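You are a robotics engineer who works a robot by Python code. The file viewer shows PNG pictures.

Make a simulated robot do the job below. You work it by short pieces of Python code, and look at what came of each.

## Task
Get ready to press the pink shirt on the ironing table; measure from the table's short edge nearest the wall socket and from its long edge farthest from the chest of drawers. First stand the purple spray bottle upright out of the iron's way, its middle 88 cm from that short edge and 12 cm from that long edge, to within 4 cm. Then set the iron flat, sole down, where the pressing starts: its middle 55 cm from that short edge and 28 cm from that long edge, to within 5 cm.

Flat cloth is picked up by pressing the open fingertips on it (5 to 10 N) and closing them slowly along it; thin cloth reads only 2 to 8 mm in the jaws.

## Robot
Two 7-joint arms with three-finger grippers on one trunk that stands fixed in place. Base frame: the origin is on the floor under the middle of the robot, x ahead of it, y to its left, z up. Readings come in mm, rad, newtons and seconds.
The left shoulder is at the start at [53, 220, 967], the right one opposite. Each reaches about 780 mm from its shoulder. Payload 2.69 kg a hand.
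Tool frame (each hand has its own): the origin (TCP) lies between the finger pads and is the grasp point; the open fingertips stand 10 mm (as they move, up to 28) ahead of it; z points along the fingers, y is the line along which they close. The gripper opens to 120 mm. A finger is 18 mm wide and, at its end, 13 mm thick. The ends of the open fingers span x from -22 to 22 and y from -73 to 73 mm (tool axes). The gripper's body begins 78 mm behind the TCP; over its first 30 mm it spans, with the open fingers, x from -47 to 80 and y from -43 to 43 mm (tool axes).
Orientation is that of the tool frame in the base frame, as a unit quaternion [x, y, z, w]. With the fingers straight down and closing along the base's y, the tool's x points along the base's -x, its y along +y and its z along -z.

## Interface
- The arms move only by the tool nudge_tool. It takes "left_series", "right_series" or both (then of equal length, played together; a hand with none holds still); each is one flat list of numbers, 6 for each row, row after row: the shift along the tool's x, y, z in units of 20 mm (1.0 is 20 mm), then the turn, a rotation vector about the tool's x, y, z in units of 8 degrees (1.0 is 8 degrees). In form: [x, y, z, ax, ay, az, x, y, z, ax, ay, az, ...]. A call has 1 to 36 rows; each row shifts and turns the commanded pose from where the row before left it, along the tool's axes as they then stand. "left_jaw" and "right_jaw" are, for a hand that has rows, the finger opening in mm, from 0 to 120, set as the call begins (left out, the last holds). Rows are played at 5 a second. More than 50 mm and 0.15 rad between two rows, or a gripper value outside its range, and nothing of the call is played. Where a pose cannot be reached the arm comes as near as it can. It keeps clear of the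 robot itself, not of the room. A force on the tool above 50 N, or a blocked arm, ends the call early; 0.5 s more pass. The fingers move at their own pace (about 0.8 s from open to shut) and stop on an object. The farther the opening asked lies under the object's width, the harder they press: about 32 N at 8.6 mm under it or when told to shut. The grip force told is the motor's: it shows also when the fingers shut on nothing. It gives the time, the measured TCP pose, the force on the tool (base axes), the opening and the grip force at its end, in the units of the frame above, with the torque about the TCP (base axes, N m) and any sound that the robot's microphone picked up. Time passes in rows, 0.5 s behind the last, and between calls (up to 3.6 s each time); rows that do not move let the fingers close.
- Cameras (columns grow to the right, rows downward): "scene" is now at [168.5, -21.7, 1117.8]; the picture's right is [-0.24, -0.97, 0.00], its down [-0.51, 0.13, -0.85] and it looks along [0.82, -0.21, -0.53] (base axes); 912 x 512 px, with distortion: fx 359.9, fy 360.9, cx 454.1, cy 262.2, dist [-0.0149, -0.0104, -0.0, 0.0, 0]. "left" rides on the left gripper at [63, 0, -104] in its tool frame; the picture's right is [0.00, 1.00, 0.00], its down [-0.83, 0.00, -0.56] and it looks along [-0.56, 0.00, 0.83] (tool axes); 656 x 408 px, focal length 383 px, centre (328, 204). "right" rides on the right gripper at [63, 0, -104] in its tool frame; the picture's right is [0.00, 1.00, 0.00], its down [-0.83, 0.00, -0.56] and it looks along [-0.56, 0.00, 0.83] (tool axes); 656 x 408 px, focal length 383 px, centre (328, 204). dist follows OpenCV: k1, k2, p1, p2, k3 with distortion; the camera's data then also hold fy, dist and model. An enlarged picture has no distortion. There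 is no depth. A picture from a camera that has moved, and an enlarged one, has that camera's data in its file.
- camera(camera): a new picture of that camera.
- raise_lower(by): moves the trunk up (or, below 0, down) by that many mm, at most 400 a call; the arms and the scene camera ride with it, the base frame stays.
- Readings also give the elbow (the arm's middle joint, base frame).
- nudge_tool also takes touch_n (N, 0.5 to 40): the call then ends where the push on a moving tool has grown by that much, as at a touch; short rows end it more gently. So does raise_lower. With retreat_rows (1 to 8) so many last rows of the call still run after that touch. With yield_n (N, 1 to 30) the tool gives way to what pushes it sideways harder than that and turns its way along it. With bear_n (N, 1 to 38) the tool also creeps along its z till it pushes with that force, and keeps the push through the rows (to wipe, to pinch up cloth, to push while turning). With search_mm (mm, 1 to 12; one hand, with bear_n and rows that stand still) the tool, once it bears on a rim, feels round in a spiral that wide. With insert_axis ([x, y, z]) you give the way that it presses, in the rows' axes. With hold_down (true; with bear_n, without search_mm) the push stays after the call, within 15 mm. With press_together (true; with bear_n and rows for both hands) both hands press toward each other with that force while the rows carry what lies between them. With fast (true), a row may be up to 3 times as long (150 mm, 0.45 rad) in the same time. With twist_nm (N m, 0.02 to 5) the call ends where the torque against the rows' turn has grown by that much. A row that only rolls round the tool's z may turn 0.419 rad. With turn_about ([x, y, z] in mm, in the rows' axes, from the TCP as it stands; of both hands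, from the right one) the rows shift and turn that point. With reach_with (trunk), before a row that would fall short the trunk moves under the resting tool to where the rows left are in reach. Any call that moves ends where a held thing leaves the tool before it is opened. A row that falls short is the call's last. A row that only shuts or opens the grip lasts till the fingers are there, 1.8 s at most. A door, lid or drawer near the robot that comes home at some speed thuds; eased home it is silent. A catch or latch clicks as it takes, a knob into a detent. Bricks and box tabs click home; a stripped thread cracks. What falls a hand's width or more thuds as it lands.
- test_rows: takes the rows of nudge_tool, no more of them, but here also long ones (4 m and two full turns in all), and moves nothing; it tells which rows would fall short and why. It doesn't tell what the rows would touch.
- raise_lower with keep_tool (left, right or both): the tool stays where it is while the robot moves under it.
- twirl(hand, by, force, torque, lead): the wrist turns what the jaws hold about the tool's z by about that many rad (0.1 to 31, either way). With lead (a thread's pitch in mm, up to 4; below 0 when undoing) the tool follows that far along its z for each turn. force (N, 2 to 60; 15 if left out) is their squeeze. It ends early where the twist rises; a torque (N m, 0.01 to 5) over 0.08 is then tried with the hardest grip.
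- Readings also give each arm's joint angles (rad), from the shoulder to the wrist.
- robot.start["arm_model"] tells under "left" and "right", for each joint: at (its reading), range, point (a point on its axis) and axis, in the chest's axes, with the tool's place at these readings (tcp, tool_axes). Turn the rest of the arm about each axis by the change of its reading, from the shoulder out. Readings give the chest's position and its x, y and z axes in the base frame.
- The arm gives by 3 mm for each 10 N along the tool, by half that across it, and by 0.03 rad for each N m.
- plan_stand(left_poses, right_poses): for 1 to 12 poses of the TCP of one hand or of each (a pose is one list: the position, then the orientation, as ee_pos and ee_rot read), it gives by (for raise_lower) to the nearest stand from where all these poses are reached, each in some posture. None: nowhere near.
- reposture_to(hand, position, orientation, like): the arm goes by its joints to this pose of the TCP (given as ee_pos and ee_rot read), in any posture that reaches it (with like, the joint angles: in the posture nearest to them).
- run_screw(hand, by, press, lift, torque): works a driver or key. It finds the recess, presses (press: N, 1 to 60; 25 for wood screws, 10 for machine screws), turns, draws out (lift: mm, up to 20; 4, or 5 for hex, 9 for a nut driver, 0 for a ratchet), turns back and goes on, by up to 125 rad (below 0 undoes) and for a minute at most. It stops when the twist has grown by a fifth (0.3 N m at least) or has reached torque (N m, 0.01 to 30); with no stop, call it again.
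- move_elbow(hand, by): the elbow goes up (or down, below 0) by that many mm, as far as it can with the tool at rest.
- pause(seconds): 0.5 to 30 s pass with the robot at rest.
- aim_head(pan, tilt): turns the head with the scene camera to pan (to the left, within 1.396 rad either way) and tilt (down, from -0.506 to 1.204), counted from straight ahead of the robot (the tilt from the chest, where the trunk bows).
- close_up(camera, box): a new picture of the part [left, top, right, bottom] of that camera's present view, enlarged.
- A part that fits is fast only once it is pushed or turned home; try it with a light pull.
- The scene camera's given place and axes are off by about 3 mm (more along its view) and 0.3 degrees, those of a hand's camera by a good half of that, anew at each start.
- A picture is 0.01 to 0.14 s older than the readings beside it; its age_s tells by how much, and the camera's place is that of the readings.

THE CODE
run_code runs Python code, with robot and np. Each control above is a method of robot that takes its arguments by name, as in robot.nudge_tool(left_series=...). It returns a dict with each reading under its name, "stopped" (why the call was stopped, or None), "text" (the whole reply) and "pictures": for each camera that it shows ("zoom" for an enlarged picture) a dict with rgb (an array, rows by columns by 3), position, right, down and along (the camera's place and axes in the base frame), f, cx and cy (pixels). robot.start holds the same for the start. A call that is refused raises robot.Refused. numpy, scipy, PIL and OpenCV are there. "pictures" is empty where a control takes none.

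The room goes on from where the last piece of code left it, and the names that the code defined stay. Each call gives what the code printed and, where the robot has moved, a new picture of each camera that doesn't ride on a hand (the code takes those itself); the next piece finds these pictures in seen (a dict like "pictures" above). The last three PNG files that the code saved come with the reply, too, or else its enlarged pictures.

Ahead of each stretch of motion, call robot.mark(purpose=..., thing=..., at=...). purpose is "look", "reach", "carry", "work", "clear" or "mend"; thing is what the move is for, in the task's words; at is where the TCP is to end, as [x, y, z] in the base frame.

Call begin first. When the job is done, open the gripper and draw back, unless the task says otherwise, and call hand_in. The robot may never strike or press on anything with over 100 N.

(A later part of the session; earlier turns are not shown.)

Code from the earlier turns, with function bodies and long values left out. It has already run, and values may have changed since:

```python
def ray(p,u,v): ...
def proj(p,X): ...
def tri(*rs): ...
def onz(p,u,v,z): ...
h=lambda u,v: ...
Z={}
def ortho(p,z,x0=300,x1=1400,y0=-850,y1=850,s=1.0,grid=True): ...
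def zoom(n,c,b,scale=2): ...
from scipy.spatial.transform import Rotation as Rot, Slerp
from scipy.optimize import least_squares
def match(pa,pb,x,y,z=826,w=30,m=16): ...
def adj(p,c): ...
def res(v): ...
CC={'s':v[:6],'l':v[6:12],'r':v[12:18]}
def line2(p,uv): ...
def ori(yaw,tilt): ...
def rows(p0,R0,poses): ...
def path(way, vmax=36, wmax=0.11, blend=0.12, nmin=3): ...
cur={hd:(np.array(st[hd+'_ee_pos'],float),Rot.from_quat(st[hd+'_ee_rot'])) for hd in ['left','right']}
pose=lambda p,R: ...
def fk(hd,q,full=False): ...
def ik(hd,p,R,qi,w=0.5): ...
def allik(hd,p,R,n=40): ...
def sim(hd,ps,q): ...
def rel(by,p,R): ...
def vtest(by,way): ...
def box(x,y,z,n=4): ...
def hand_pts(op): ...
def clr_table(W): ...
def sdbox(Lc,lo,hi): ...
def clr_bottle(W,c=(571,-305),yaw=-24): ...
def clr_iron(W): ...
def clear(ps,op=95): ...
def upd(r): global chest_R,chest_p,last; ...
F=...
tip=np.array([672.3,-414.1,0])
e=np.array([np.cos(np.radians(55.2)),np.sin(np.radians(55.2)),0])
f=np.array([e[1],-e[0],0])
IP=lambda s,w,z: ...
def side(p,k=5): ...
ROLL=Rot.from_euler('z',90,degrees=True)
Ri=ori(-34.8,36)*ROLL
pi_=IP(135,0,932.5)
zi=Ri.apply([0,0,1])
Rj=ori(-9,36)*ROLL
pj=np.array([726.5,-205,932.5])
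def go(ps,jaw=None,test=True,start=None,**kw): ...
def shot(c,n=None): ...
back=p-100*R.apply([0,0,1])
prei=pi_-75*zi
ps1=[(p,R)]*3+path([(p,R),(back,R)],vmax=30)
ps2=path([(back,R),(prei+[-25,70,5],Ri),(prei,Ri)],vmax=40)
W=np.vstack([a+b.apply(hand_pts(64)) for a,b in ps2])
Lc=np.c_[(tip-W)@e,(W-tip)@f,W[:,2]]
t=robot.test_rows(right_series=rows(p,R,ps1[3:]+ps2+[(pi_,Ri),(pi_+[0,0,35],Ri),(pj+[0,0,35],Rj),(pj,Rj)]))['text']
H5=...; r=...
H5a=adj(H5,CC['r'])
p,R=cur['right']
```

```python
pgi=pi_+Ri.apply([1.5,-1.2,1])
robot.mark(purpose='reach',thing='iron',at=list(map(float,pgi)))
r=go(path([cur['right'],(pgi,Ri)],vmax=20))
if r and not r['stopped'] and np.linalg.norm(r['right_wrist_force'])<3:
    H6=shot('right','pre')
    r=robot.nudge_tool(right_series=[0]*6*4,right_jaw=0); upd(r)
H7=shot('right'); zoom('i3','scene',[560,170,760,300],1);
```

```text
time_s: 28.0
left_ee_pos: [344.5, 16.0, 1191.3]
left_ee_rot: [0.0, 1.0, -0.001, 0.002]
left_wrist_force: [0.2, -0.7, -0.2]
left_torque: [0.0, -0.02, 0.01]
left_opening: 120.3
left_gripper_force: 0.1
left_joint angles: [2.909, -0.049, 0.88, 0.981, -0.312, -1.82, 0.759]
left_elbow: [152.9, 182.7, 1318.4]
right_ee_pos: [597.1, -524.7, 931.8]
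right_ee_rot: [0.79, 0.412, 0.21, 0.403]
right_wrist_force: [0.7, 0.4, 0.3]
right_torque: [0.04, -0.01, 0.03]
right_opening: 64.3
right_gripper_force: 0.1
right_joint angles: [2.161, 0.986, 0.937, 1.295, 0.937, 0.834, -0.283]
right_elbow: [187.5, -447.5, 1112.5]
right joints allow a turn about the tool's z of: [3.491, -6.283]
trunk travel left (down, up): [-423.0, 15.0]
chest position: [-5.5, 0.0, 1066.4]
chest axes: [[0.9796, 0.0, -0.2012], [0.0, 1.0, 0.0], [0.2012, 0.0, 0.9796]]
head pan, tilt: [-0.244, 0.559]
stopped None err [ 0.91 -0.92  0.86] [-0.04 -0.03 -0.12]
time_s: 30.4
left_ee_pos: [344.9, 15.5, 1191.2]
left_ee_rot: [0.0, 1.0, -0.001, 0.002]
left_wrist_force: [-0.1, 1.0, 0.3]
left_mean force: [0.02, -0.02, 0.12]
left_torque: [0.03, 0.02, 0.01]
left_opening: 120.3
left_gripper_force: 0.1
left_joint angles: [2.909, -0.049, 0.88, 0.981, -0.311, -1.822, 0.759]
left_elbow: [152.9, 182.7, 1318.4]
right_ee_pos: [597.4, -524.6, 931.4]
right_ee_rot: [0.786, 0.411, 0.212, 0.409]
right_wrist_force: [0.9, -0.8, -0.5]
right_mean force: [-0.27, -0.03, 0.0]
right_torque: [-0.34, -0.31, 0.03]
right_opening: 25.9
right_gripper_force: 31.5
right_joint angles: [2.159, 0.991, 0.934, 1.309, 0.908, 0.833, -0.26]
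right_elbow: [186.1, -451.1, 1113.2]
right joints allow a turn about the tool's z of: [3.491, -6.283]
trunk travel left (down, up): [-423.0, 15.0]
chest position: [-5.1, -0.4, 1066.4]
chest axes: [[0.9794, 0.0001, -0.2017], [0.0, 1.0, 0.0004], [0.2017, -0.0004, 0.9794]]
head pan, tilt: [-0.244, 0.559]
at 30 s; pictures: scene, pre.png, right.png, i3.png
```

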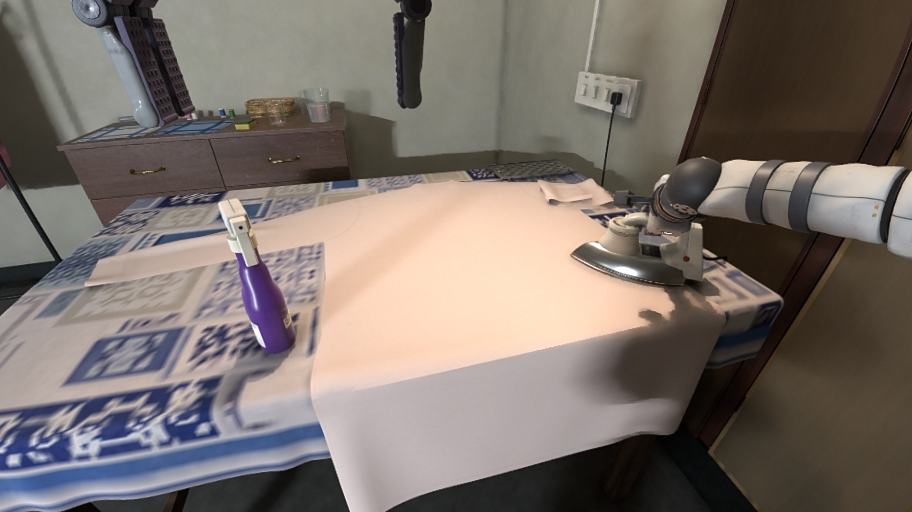

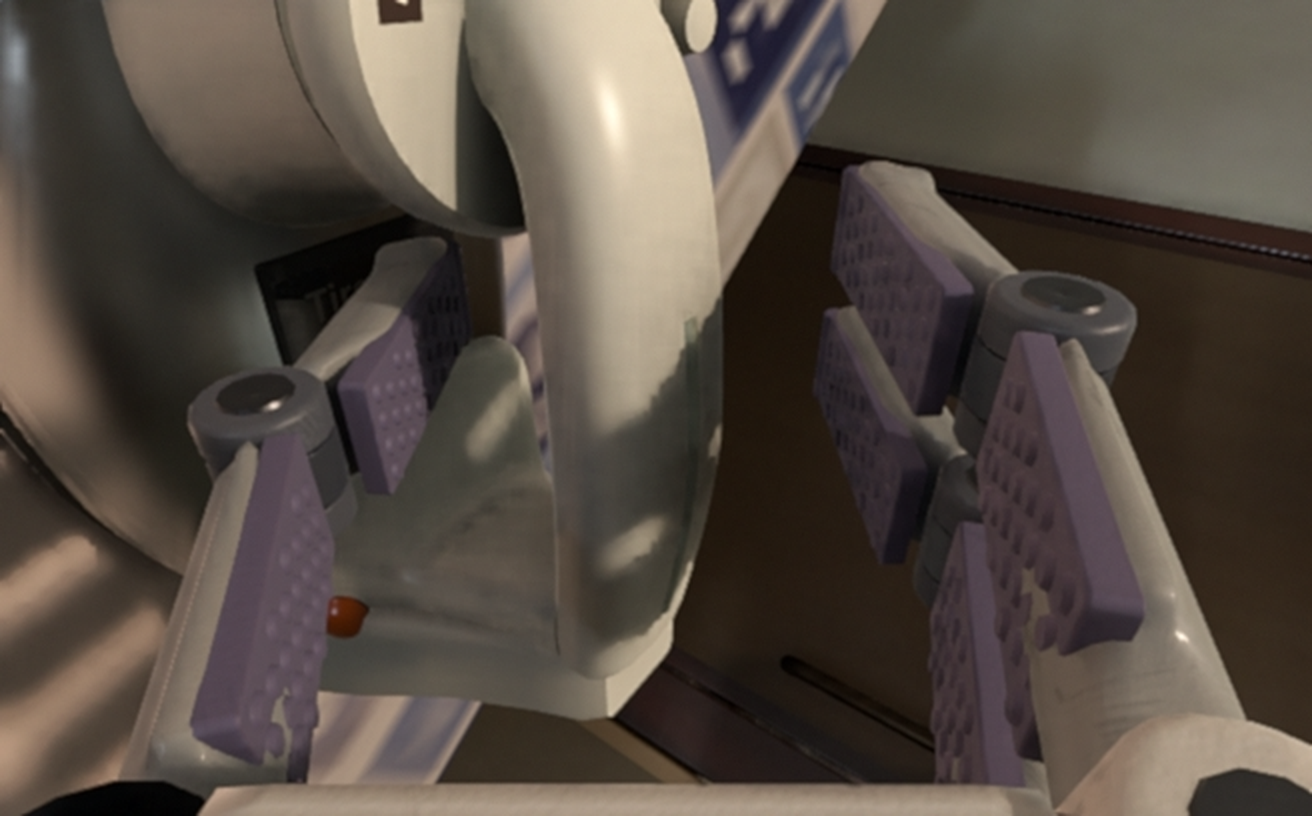

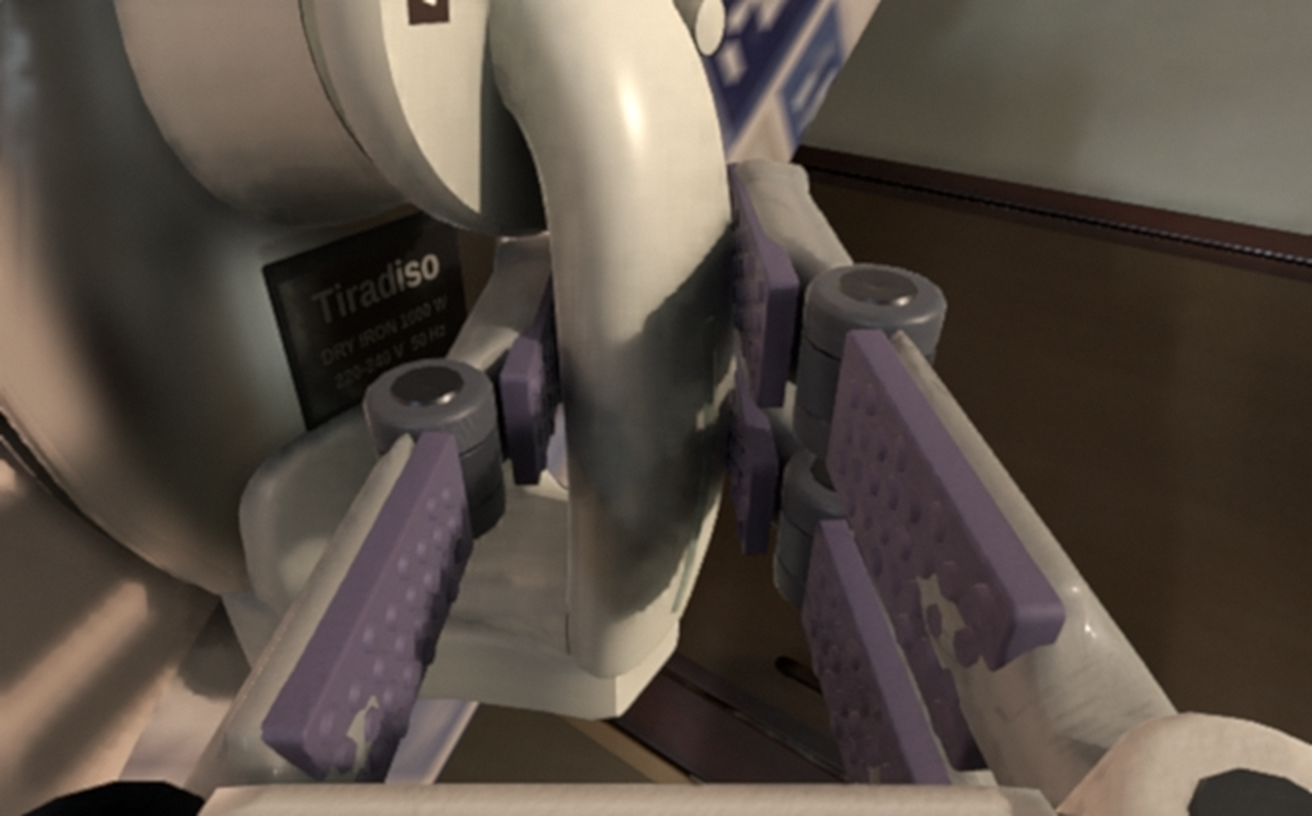

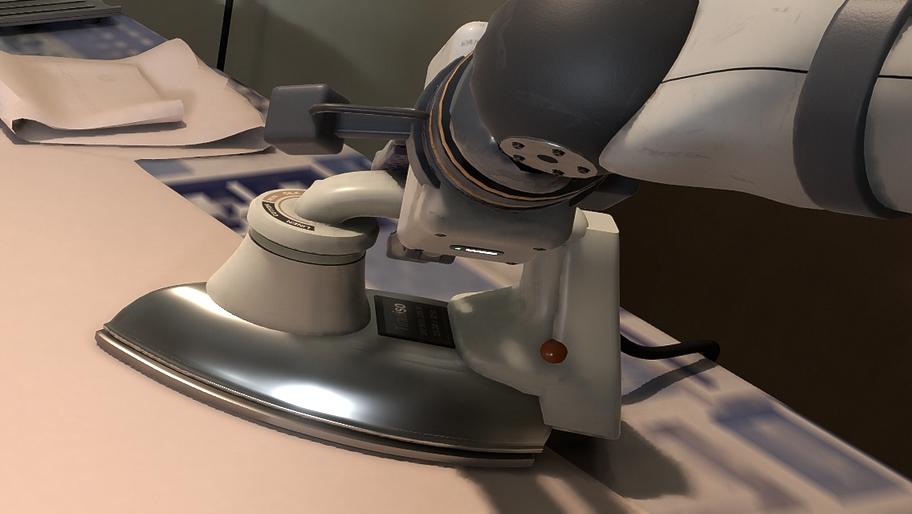

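```python
p,R=cur['right']; pgrip,Rgrip=p.copy(),R
robot.mark(purpose='carry',thing='iron',at=[727,-203,932])
r=go(path([(p,R),(p+[0,0,25],R),(p+[4,10,48],R)],vmax=12))
H8=shot('right'); zoom('i4','scene',[560,150,760,300]);
```

```text
time_s: 32.1
left_ee_pos: [343.9, 14.1, 1189.3]
left_ee_rot: [0.001, 1.0, -0.001, 0.002]
left_wrist_force: [-0.2, 0.3, -0.2]
left_torque: [0.02, -0.02, 0.02]
left_opening: 120.3
left_gripper_force: 0.0
left_joint angles: [2.909, -0.051, 0.88, 0.981, -0.311, -1.822, 0.759]
left_elbow: [152.9, 182.7, 1318.4]
right_ee_pos: [601.5, -515.0, 978.4]
right_ee_rot: [0.788, 0.413, 0.212, 0.406]
right_wrist_force: [0.0, -1.5, -12.8]
right_torque: [-0.19, -0.2, 0.14]
right_opening: 23.2
right_gripper_force: 31.9
right_joint angles: [2.255, 0.965, 0.951, 1.293, 1.018, 0.906, -0.375]
right_elbow: [187.0, -446.2, 1134.7]
right joints allow a turn about the tool's z of: [3.491, -2.793]
trunk travel left (down, up): [-423.0, 15.0]
chest position: [-5.0, -1.1, 1065.6]
chest axes: [[0.9794, 0.0002, -0.2022], [0.0, 1.0, 0.0009], [0.2022, -0.0009, 0.9793]]
head pan, tilt: [-0.244, 0.559]
stopped None err [ 0.1 -0.4 -1. ] [0.32 0.28 0.16]
at 33 s; pictures: scene, right.png, i4.png
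```

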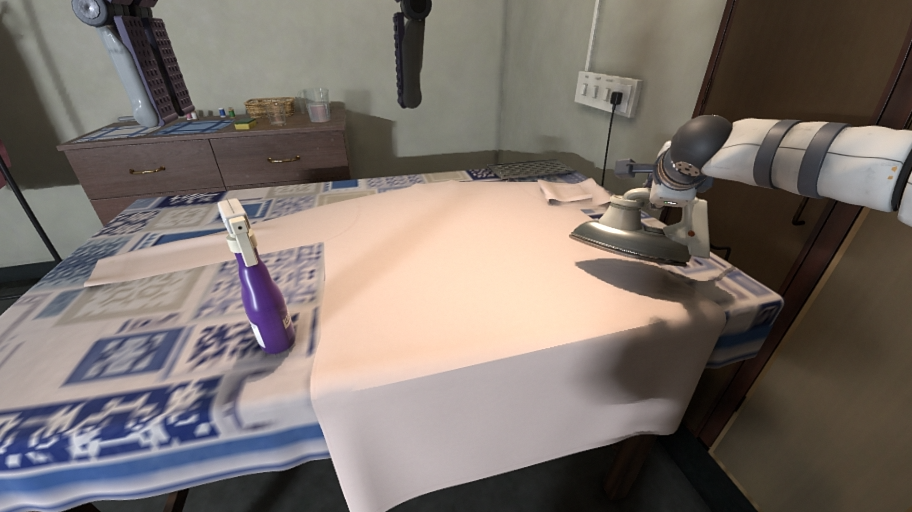

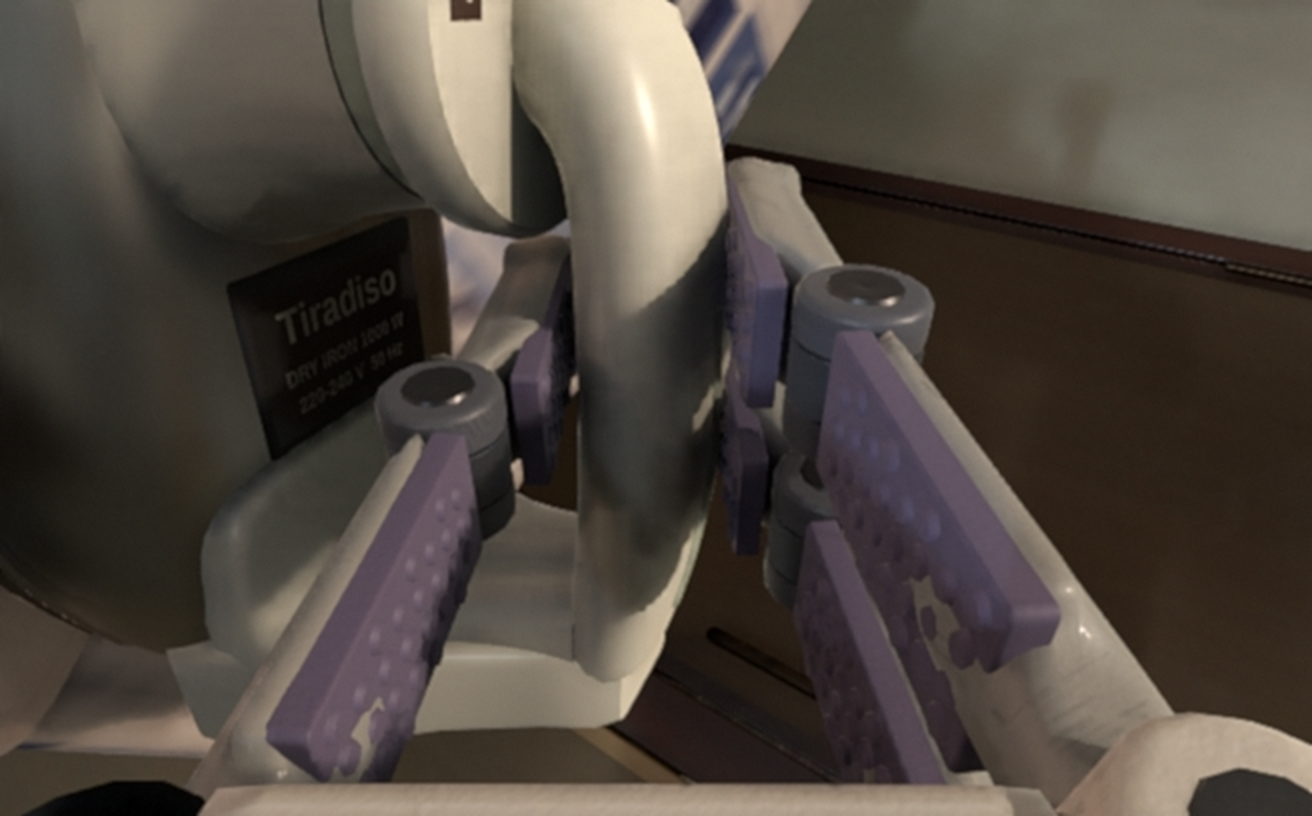

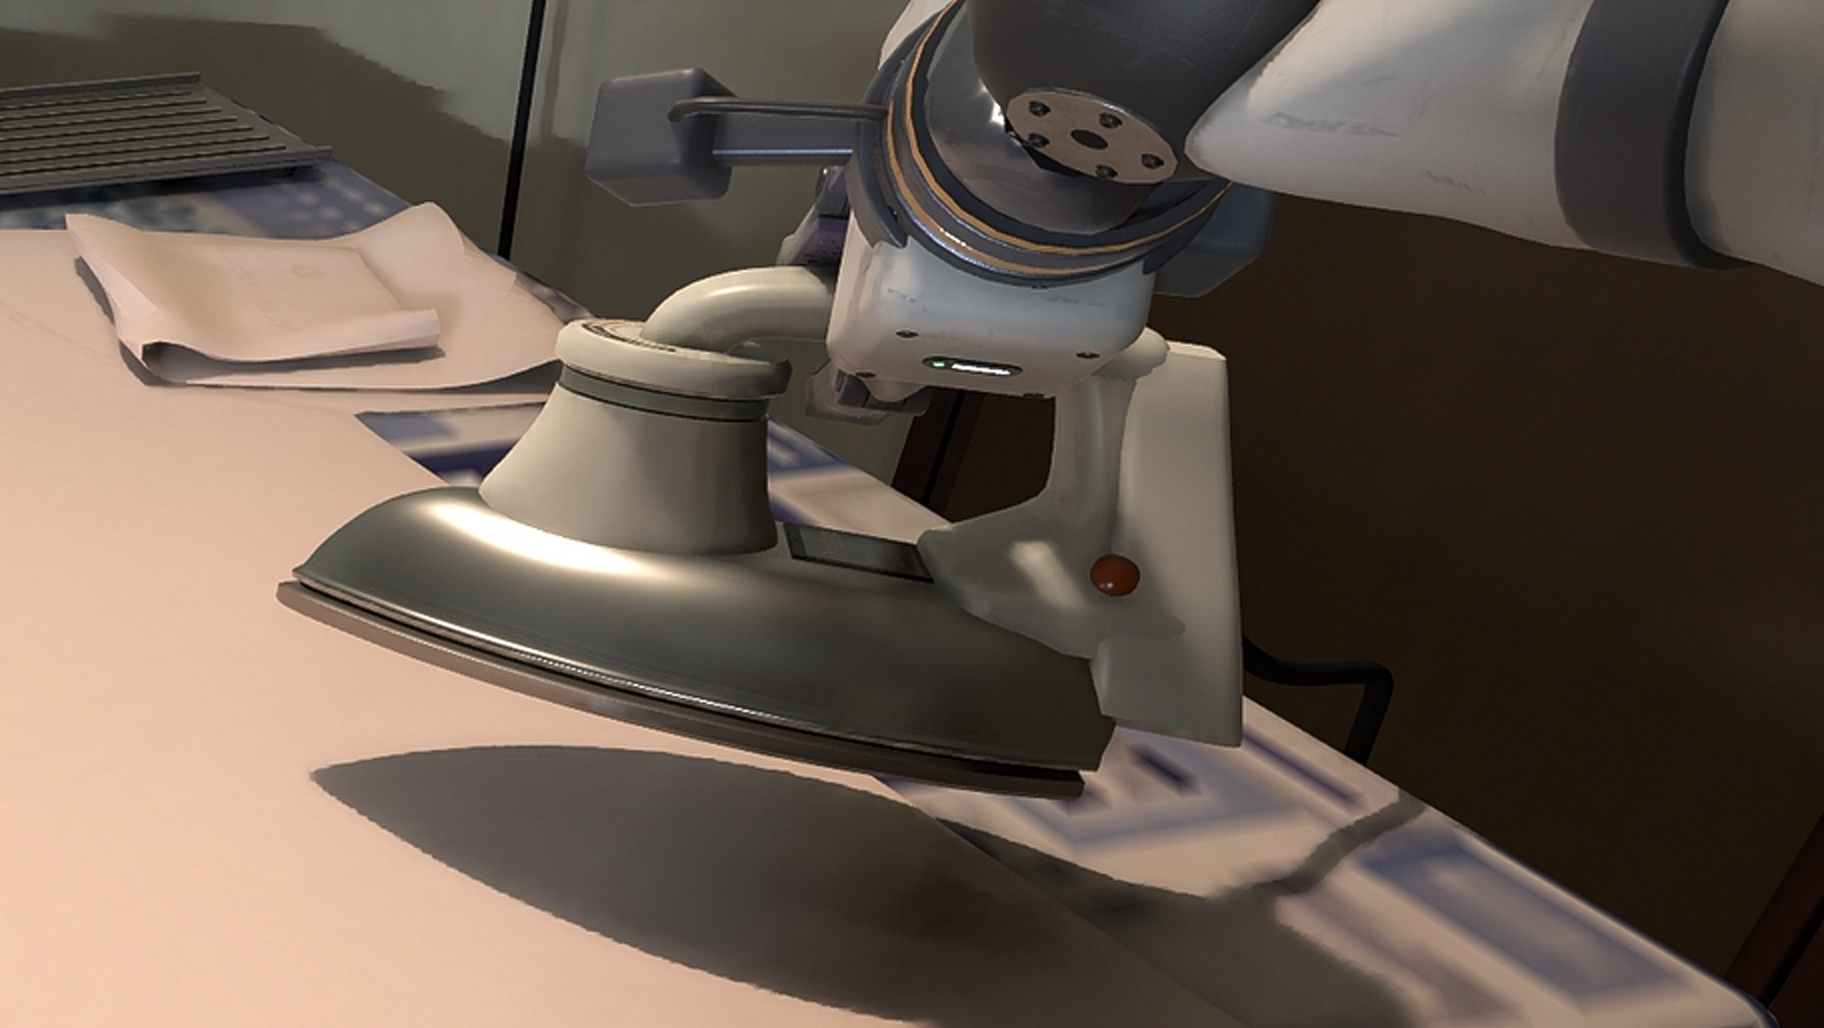

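```python
M3={k:tri(*[ray(p,*u) for p,u in o])[0] for k,o in F.items() if not k.startswith('backTop')}
C0=IP(135,0,932.5)
def ironpose(views,Rinit,pinit,prior=None):
    def f_(v):
        Rr=Rot.from_rotvec(v[3:])*Rinit; o=[]
        for cam,d in views:
            for k,u in d.items(): o+=list((proj(cam,v[:3]+Rr.apply(M3[k]-C0))[0]-u)/cam['f']*800)
        if prior is not None: o+=list((v[:3]-prior)/3)
        return o
    s=least_squares(f_,np.r_[pinit,0,0,0]); Rr=Rot.from_rotvec(s.x[3:])*Rinit
    T=lambda X:s.x[:3]+Rr.apply(X-C0)
    ee=Rr.apply(e); ff=Rr.apply(f)
    print('handle',s.x[:3],'yaw',np.degrees(np.arctan2(ee[1],ee[0])).round(1),'nose up',np.degrees(np.arcsin(ee[2])).round(1),'far side up',np.degrees(np.arcsin(ff[2])).round(1),'cost',round(s.cost,2))
    print('middle',T(IP(112,0,870)),'sole z',[T(IP(*a,825))[2].round(1) for a in [(0,0),(150,-55),(150,55),(205,-42),(205,42)]]); return Rr,T
Rr,T=ironpose([(adj(Z['i4'],CC['s']),{'light':(1115,575),'plFF':(783,522),'plNF':(792,559),'plNR':(934,583),'tip':(279,590),'heelN':(1080,797),'backBotN':(1240,745)})],Rot.identity(),cur['right'][0],cur['right'][0])
```

```text
handle [ 602.12 -518.44  980.76] yaw 51.7 nose up -0.4 far side up -11.3 cost 2.96
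middle [ 606.51 -493.08  919.33] sole z [np.float64(874.5), np.float64(886.2), np.float64(864.6), np.float64(884.0), np.float64(867.5)]
at 33 s; pictures: none, as the robot has not moved
```

```python
p,R=cur['right']; Rj=ori(-8,11)*ROLL; pj=np.array([725,-202,932.])
robot.mark(purpose='carry',thing='iron',at=list(map(float,pj)))
ps=path([(p,R),(pj+[-14,-35,44],ori(-10,12)*ROLL),(pj+[0,0,20],Rj)],vmax=22,blend=.08)
print(robot.test_rows(right_series=rows(p,R,ps+[(pj,Rj),(pj-110*Rj.apply([0,0,1]),Rj)]))['text'])
r=go(ps)
H9=shot('right'); zoom('i5','scene',[380,170,600,300]);
```

```text
every row is in reach
time_s: 37.0
left_ee_pos: [345.1, 14.2, 1190.1]
left_ee_rot: [0.0, 1.0, -0.001, 0.001]
left_wrist_force: [0.1, 0.0, -0.6]
left_torque: [-0.01, 0.02, -0.05]
left_opening: 120.3
left_gripper_force: 0.1
left_joint angles: [2.906, -0.051, 0.878, 0.981, -0.312, -1.82, 0.757]
left_elbow: [152.9, 182.7, 1318.4]
right_ee_pos: [724.8, -201.6, 951.7]
right_ee_rot: [0.586, 0.509, 0.413, 0.477]
right_wrist_force: [0.9, -1.7, -12.6]
right_torque: [-0.08, 0.17, -0.04]
right_opening: 21.2
right_gripper_force: 31.8
right_joint angles: [1.881, 0.394, 1.101, 1.138, 0.243, 0.791, 0.272]
right_elbow: [291.4, -307.9, 1079.9]
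right joints allow a turn about the tool's z of: [3.665, -3.84]
trunk travel left (down, up): [-423.0, 15.0]
chest position: [-3.4, -0.5, 1066.6]
chest axes: [[0.9797, 0.0001, -0.2002], [0.0, 1.0, 0.0003], [0.2002, -0.0003, 0.9797]]
head pan, tilt: [-0.244, 0.559]
stopped None err [-0.2  0.4 -0.3] [ 0.02  0.79 -0.12]
at 37 s; pictures: scene, right.png, i5.png
```

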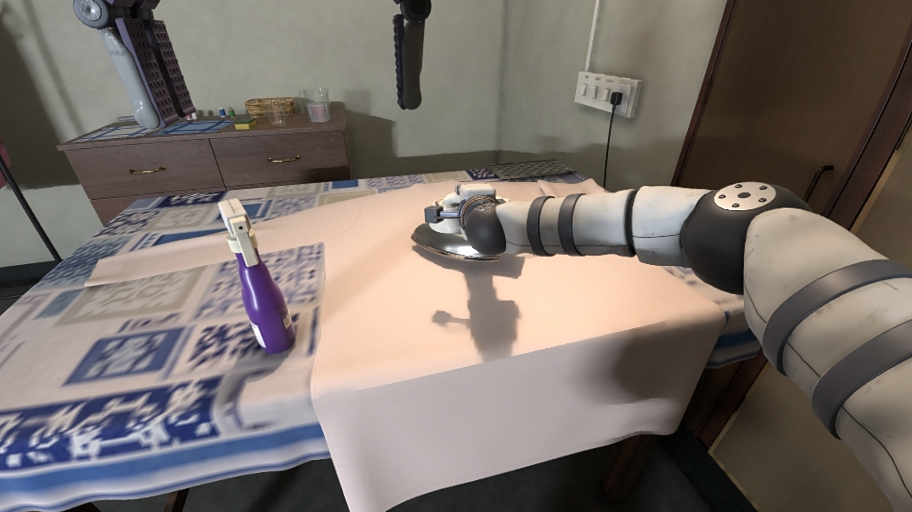

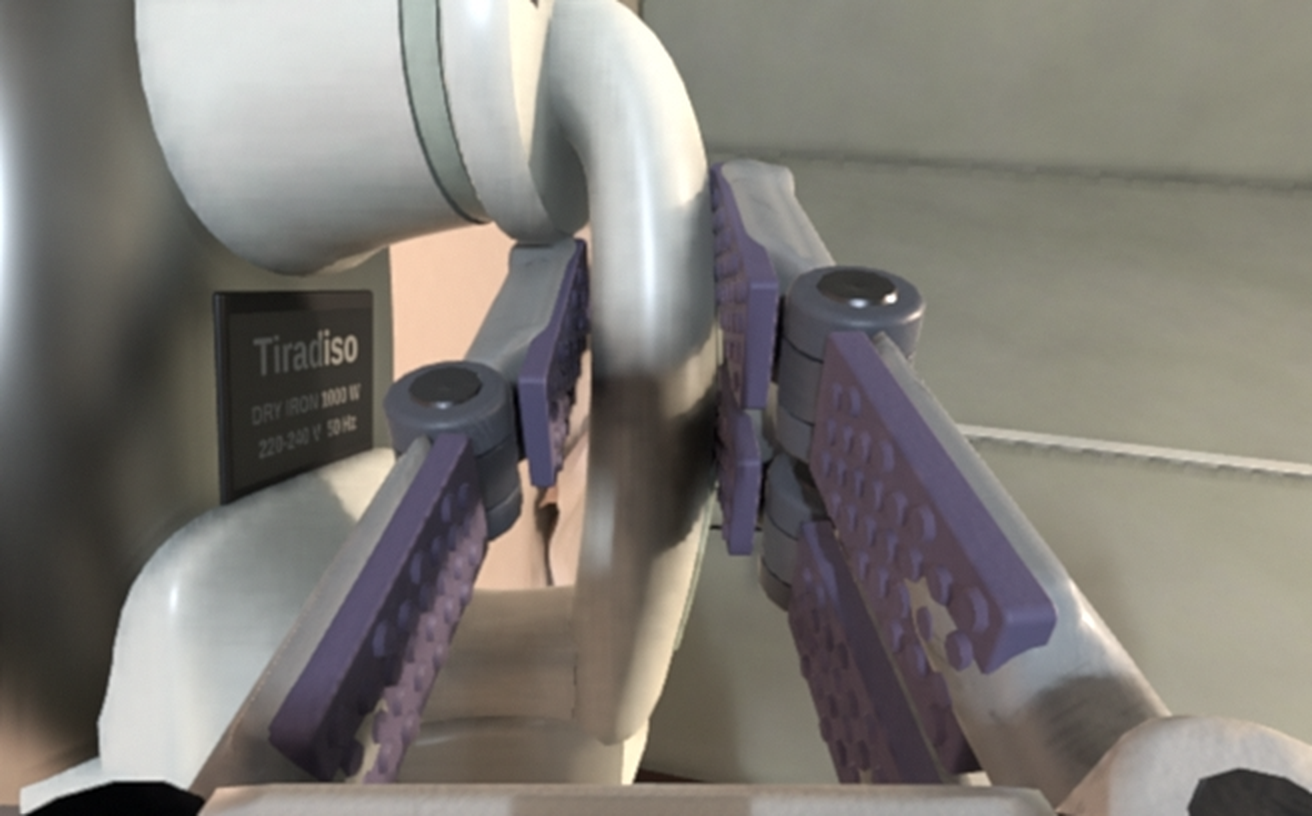

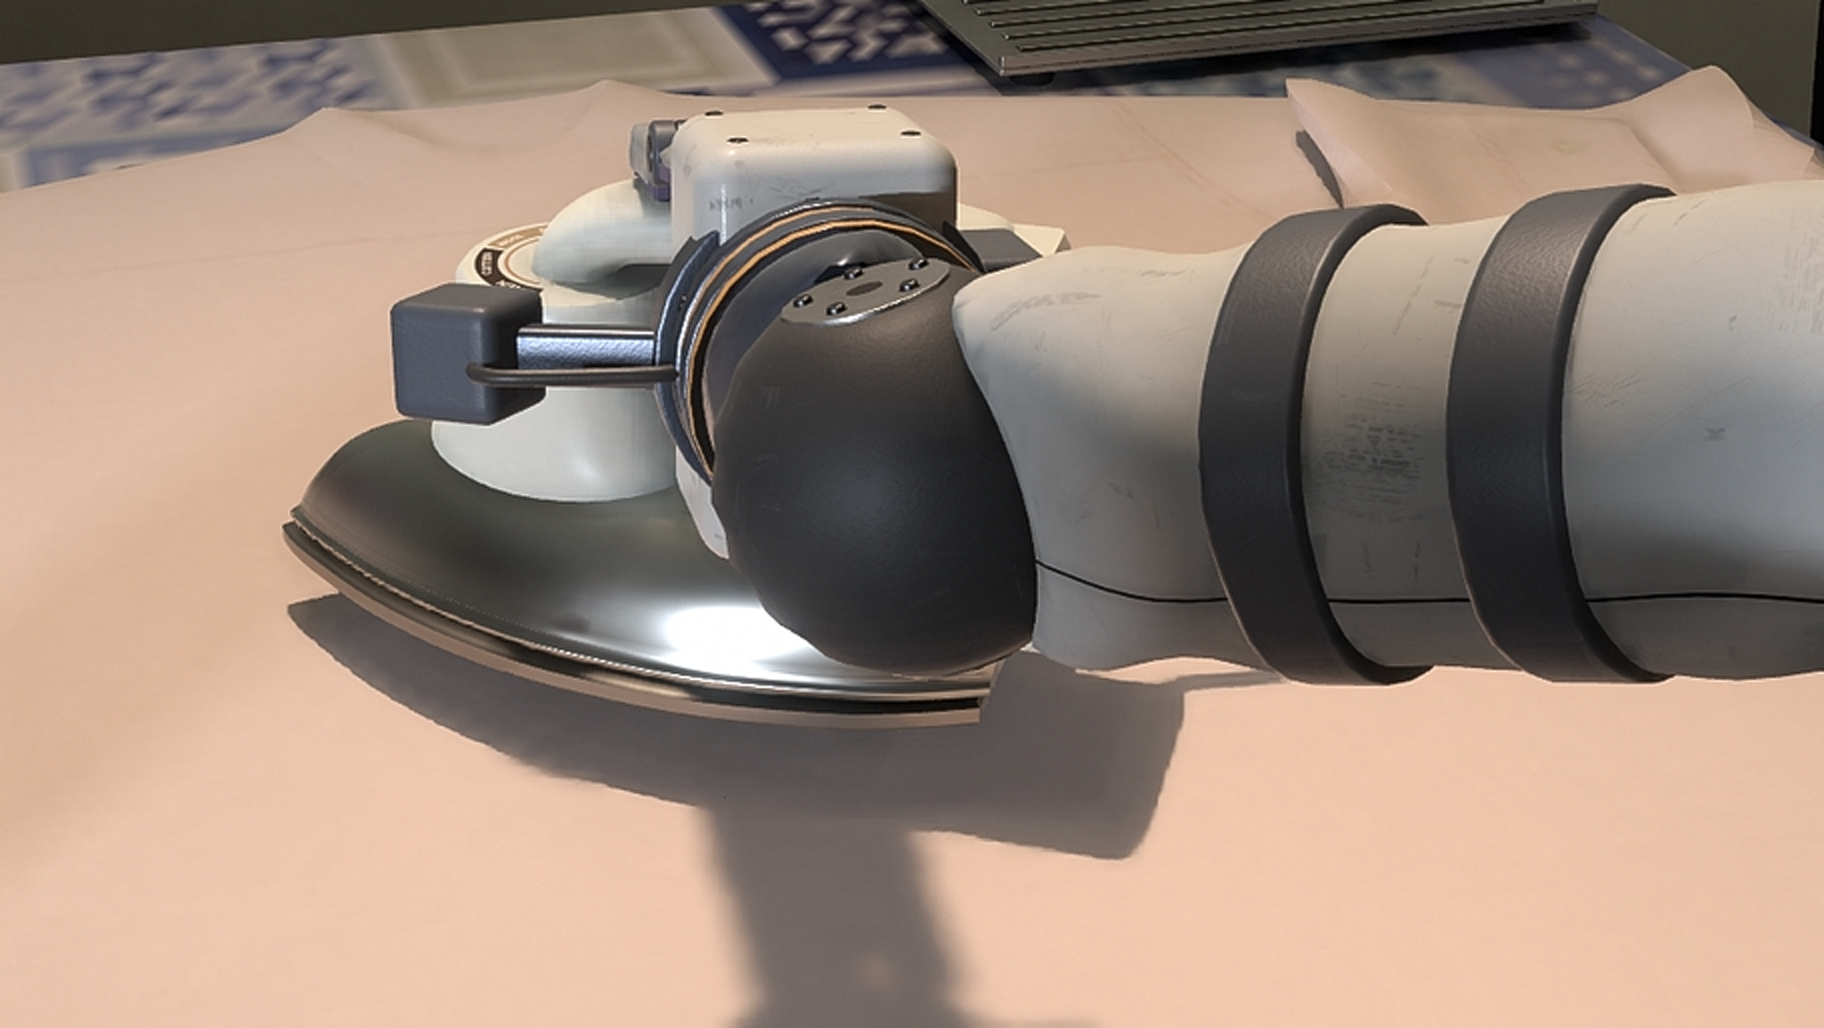

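```python
cal=[(H5,{'stripeF':(672,146),'stripeR':(659,378),'plFF':(502,103),'plNF':(384,131)}),(H6,{'plNF':(256,266),'stripeF':(692,320),'light':(345,616)})]
s=least_squares(lambda c:np.r_[np.concatenate([proj(adj(p,c),M3[k])[0]-np.array(u)/2 for p,d in cal for k,u in d.items()]),c/[3,3,3,.3,.3,.3]],np.zeros(6)); cr=s.x; print(cr,s.cost)
hv=lambda d:{k:np.array(u)/2 for k,u in d.items()}
Rr,T=ironpose([(adj(Z['i5'],CC['s']),{'tip':(285,531),'heelN':(978,721)}),(adj(H9,cr),hv({'plNF':(214,292),'plFF':(372,290),'plNR':(221,507),'stripeR':(678,648)}))],Rot.from_euler('z',24,degrees=True),cur['right'][0],cur['right'][0])
p,R=cur['right']
print('in tool: handle',R.inv().apply(T(C0)-p),'dial centre',R.inv().apply(T(IP(88.5,0,912))-p),'foot',R.inv().apply(T(IP(160,0,882))-p),'post',R.inv().apply(T(IP(178,0,915))-p),'plate',R.inv().apply(T(IP(135,20,868))-p))
```

```text
[ 0.63  2.9   3.86 -0.44  0.69  0.49] 13.128001111228144
handle [ 730.39 -208.1   953.26] yaw 57.2 nose up -1.8 far side up 1.2 cost 9.19
middle [ 742.94 -191.14  890.1 ] sole z [np.float64(841.7), np.float64(845.1), np.float64(847.5), np.float64(847.1), np.float64(848.9)]
in tool: handle [-5.65  2.84  5.99] dial centre [ 35.85 -14.56  29.61] foot [-30.15 -47.91   6.27] post [-45.32 -16.69  -8.16] plate [-16.29 -56.05  37.3 ]
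at 37 s; pictures: none, as the robot has not moved
```

```python
zoom('d1','right',[80,40,400,280]); zoom('d2','scene',[405,180,505,265]); HL=shot('left')
```

```text
at 37 s; pictures: d1.png, d2.png, left.png
```

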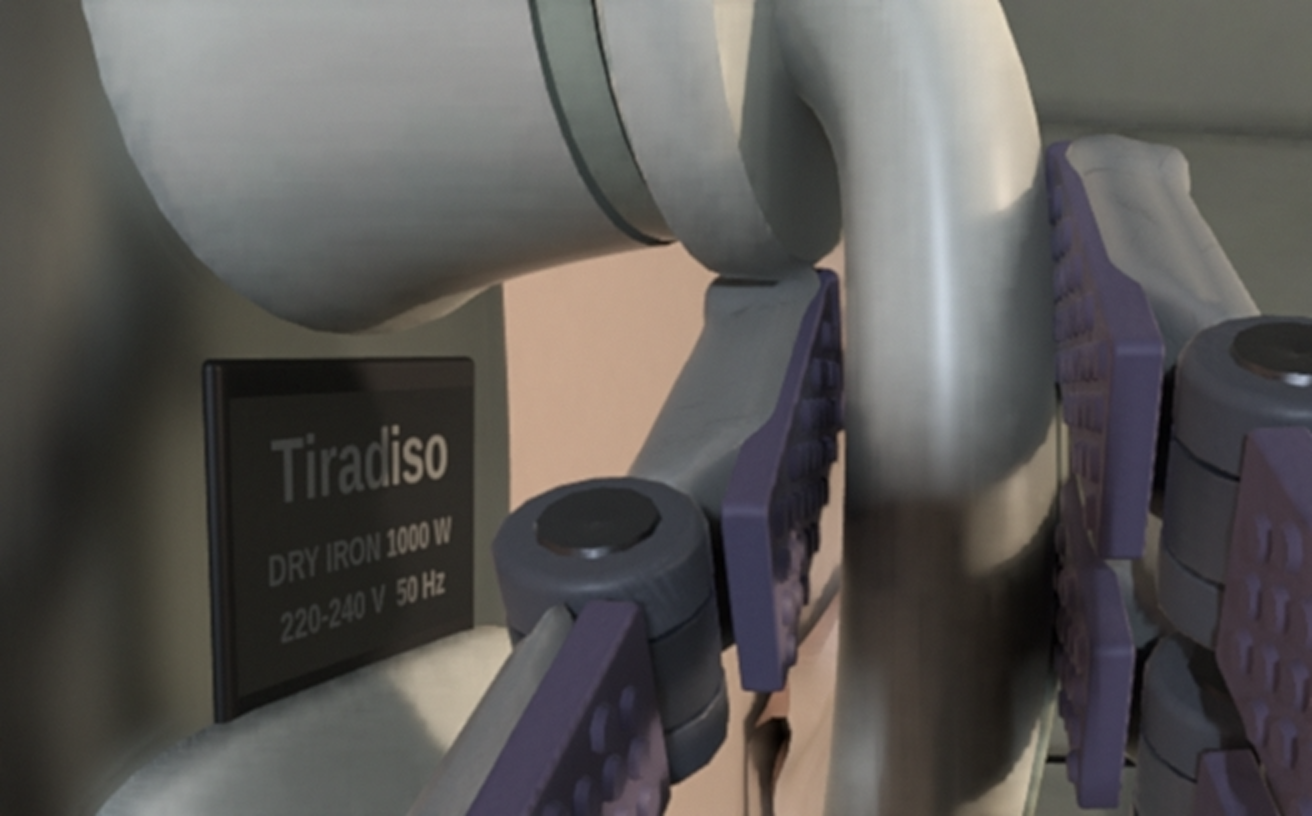

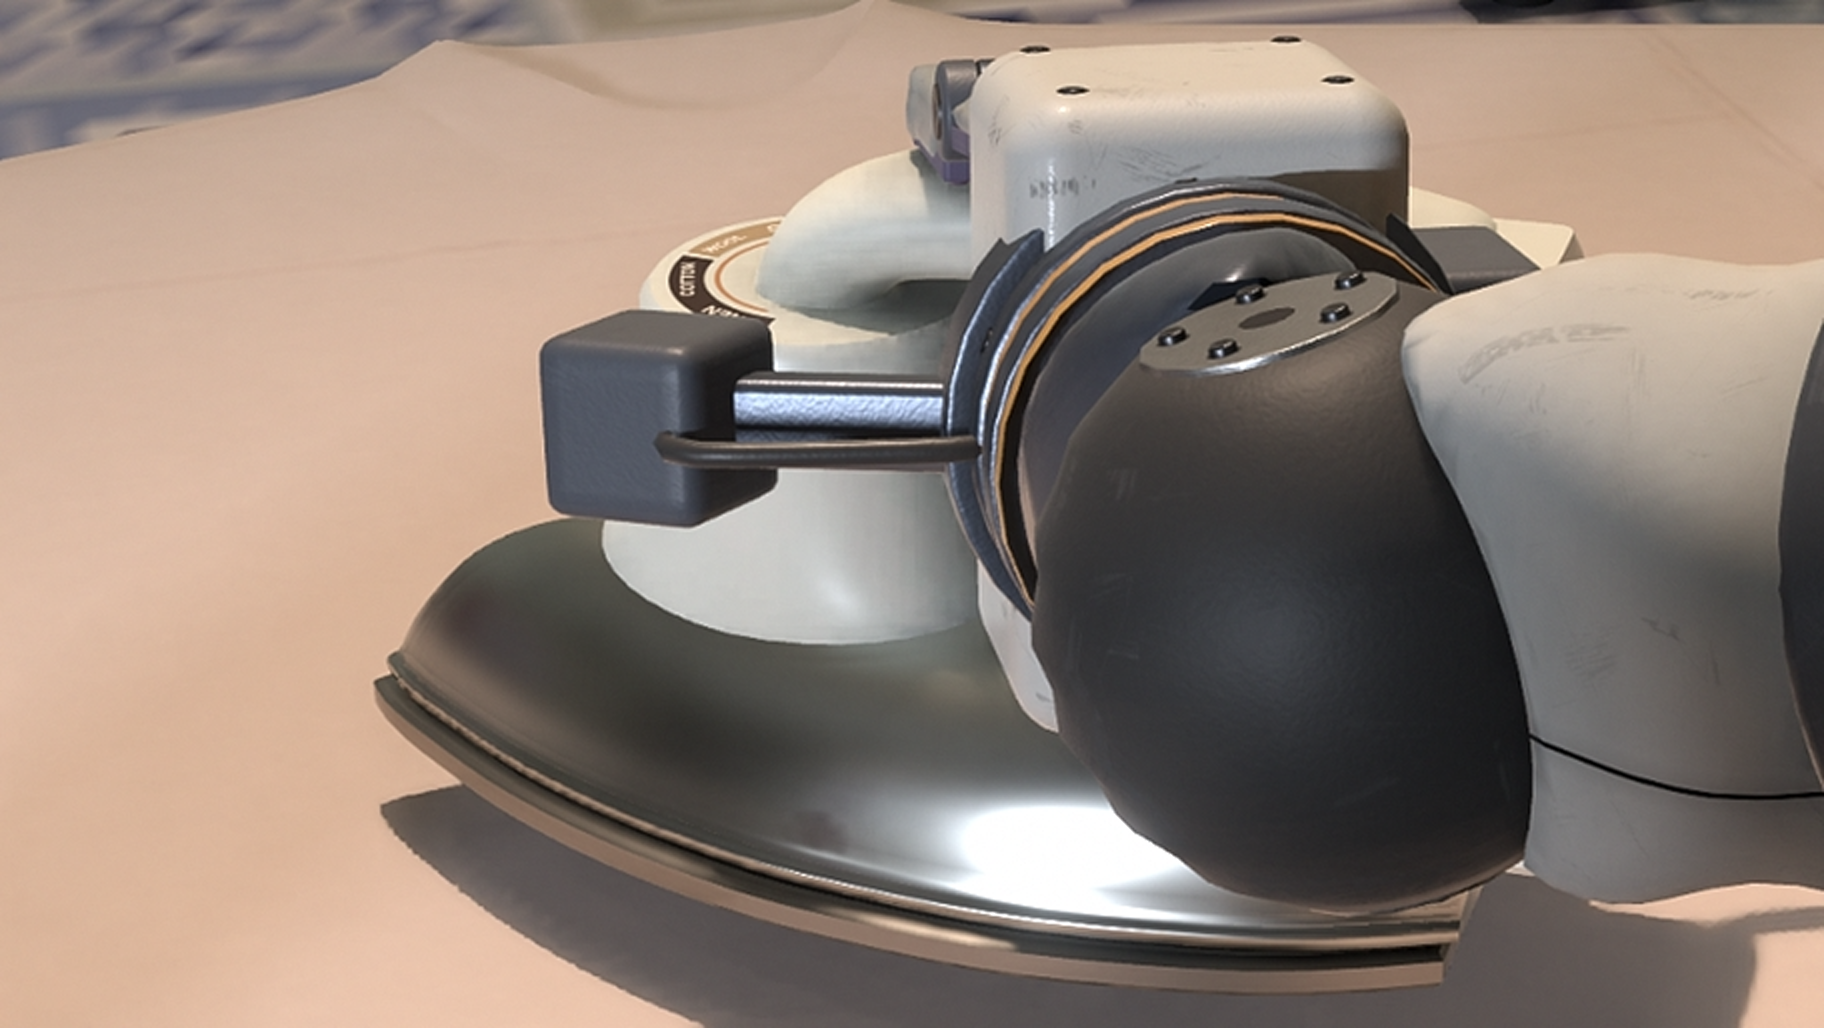

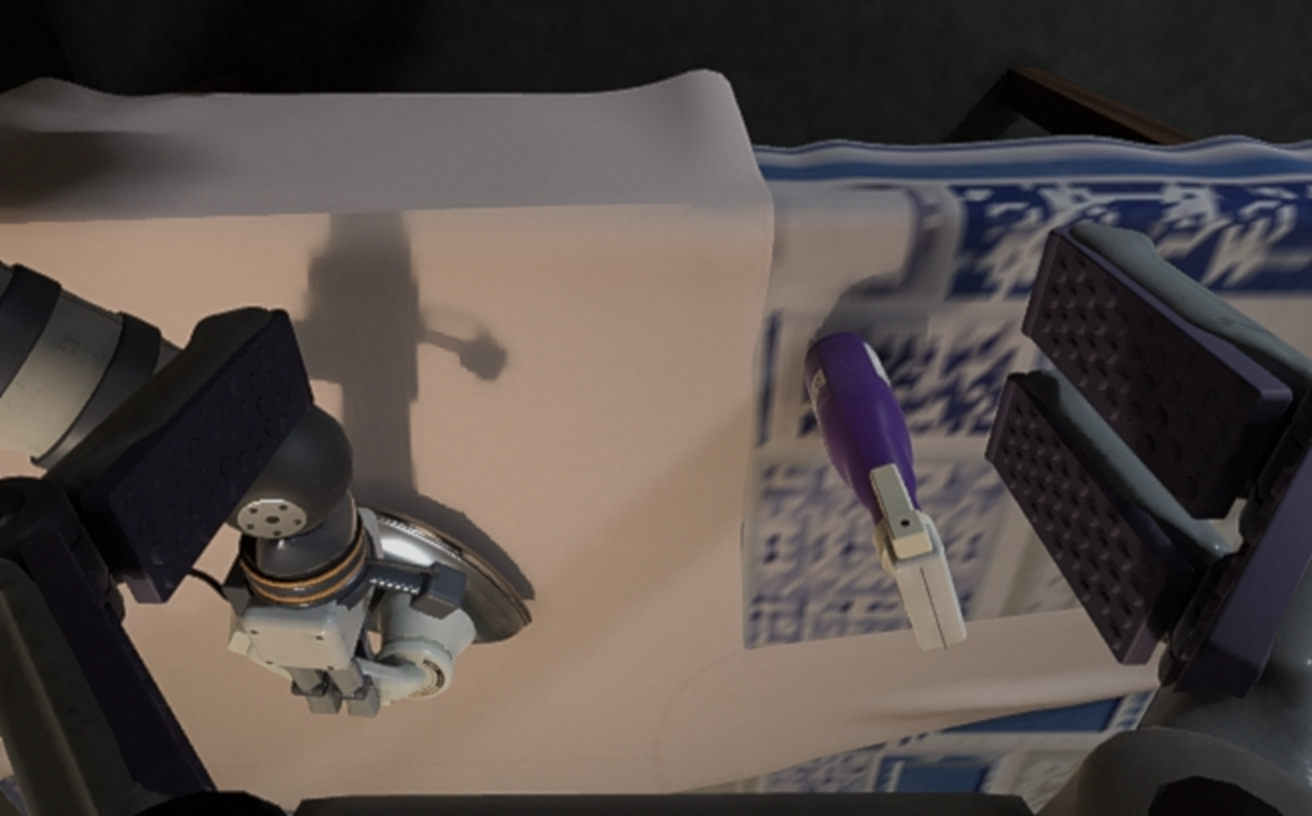

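```python
Rr,T=ironpose([(adj(Z['d2'],CC['s']),{'tip':(377,692),'heelN':(1442,983)}),(adj(HL,CC['l']),hv({'tip':(531,620)})),(adj(Z['d1'],cr),{'plNF':(204,360),'plFF':(473,357),'plNR':(215,724)})],Rot.identity(),cur['right'][0],cur['right'][0])
p,R=cur['right']; d=np.r_[np.array([730,-182])-T(IP(112,0,870))[:2],0]; print(d)
if np.linalg.norm(d)<25:
    ps=[(p+d*a-[0,0,z],R) for a,z in [(.2,1.5),(.45,4),(.7,6.5),(.9,9),(1,12)]]+[(p+d-[0,0,z],R) for z in np.arange(14,31,1.5)]
    robot.mark(purpose='carry',thing='iron',at=list(map(float,p+d-[0,0,21])))
    r=go(ps,touch_n=11); H10=shot('right'); zoom('i6','scene',[380,170,600,300],1)
```

```text
handle [ 730.38 -207.7   953.82] yaw 57.1 nose up -2.3 far side up 1.2 cost 12.36
middle [ 742.63 -191.22  890.47] sole z [np.float64(841.0), np.float64(845.9), np.float64(848.2), np.float64(848.3), np.float64(850.1)]
[-12.63   9.22   0.  ]
time_s: 41.0
left_ee_pos: [344.9, 15.0, 1189.1]
left_ee_rot: [0.0, 1.0, -0.001, 0.001]
left_wrist_force: [-1.1, -0.1, 0.2]
left_torque: [-0.02, -0.03, 0.0]
left_opening: 120.3
left_gripper_force: 0.1
left_joint angles: [2.904, -0.051, 0.878, 0.983, -0.312, -1.817, 0.757]
left_elbow: [150.3, 183.6, 1315.1]
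right_ee_pos: [712.6, -193.4, 932.0]
right_ee_rot: [0.588, 0.503, 0.418, 0.477]
right_wrist_force: [1.1, -2.5, -4.2]
right_torque: [0.06, -0.05, -0.02]
right_opening: 21.2
right_gripper_force: 32.0
right_joint angles: [1.845, 0.4, 1.1, 1.197, 0.168, 0.859, 0.349]
right_elbow: [290.0, -309.0, 1069.7]
right joints allow a turn about the tool's z of: [3.665, -3.84]
trunk travel left (down, up): [-424.0, 14.0]
chest position: [-5.6, -1.2, 1065.9]
chest axes: [[0.9798, 0.0001, -0.1998], [0.0, 1.0, 0.0003], [0.1998, -0.0003, 0.9798]]
head pan, tilt: [-0.244, 0.559]
stopped in row 15 (right hand): the force on the tool changed by as much as was asked; the commanded pose now lies on the row's line, as far along as the tool got
stopped stopped in row 15 (right hand): the force on the tool changed by as much as was asked; the commanded pose now lies on the row's line, as far along as the tool got err [ 0.43 -1.02 10.8 ] [ 0.68 -0.57 -0.25]
at 41 s; pictures: scene, right.png, i6.png
```

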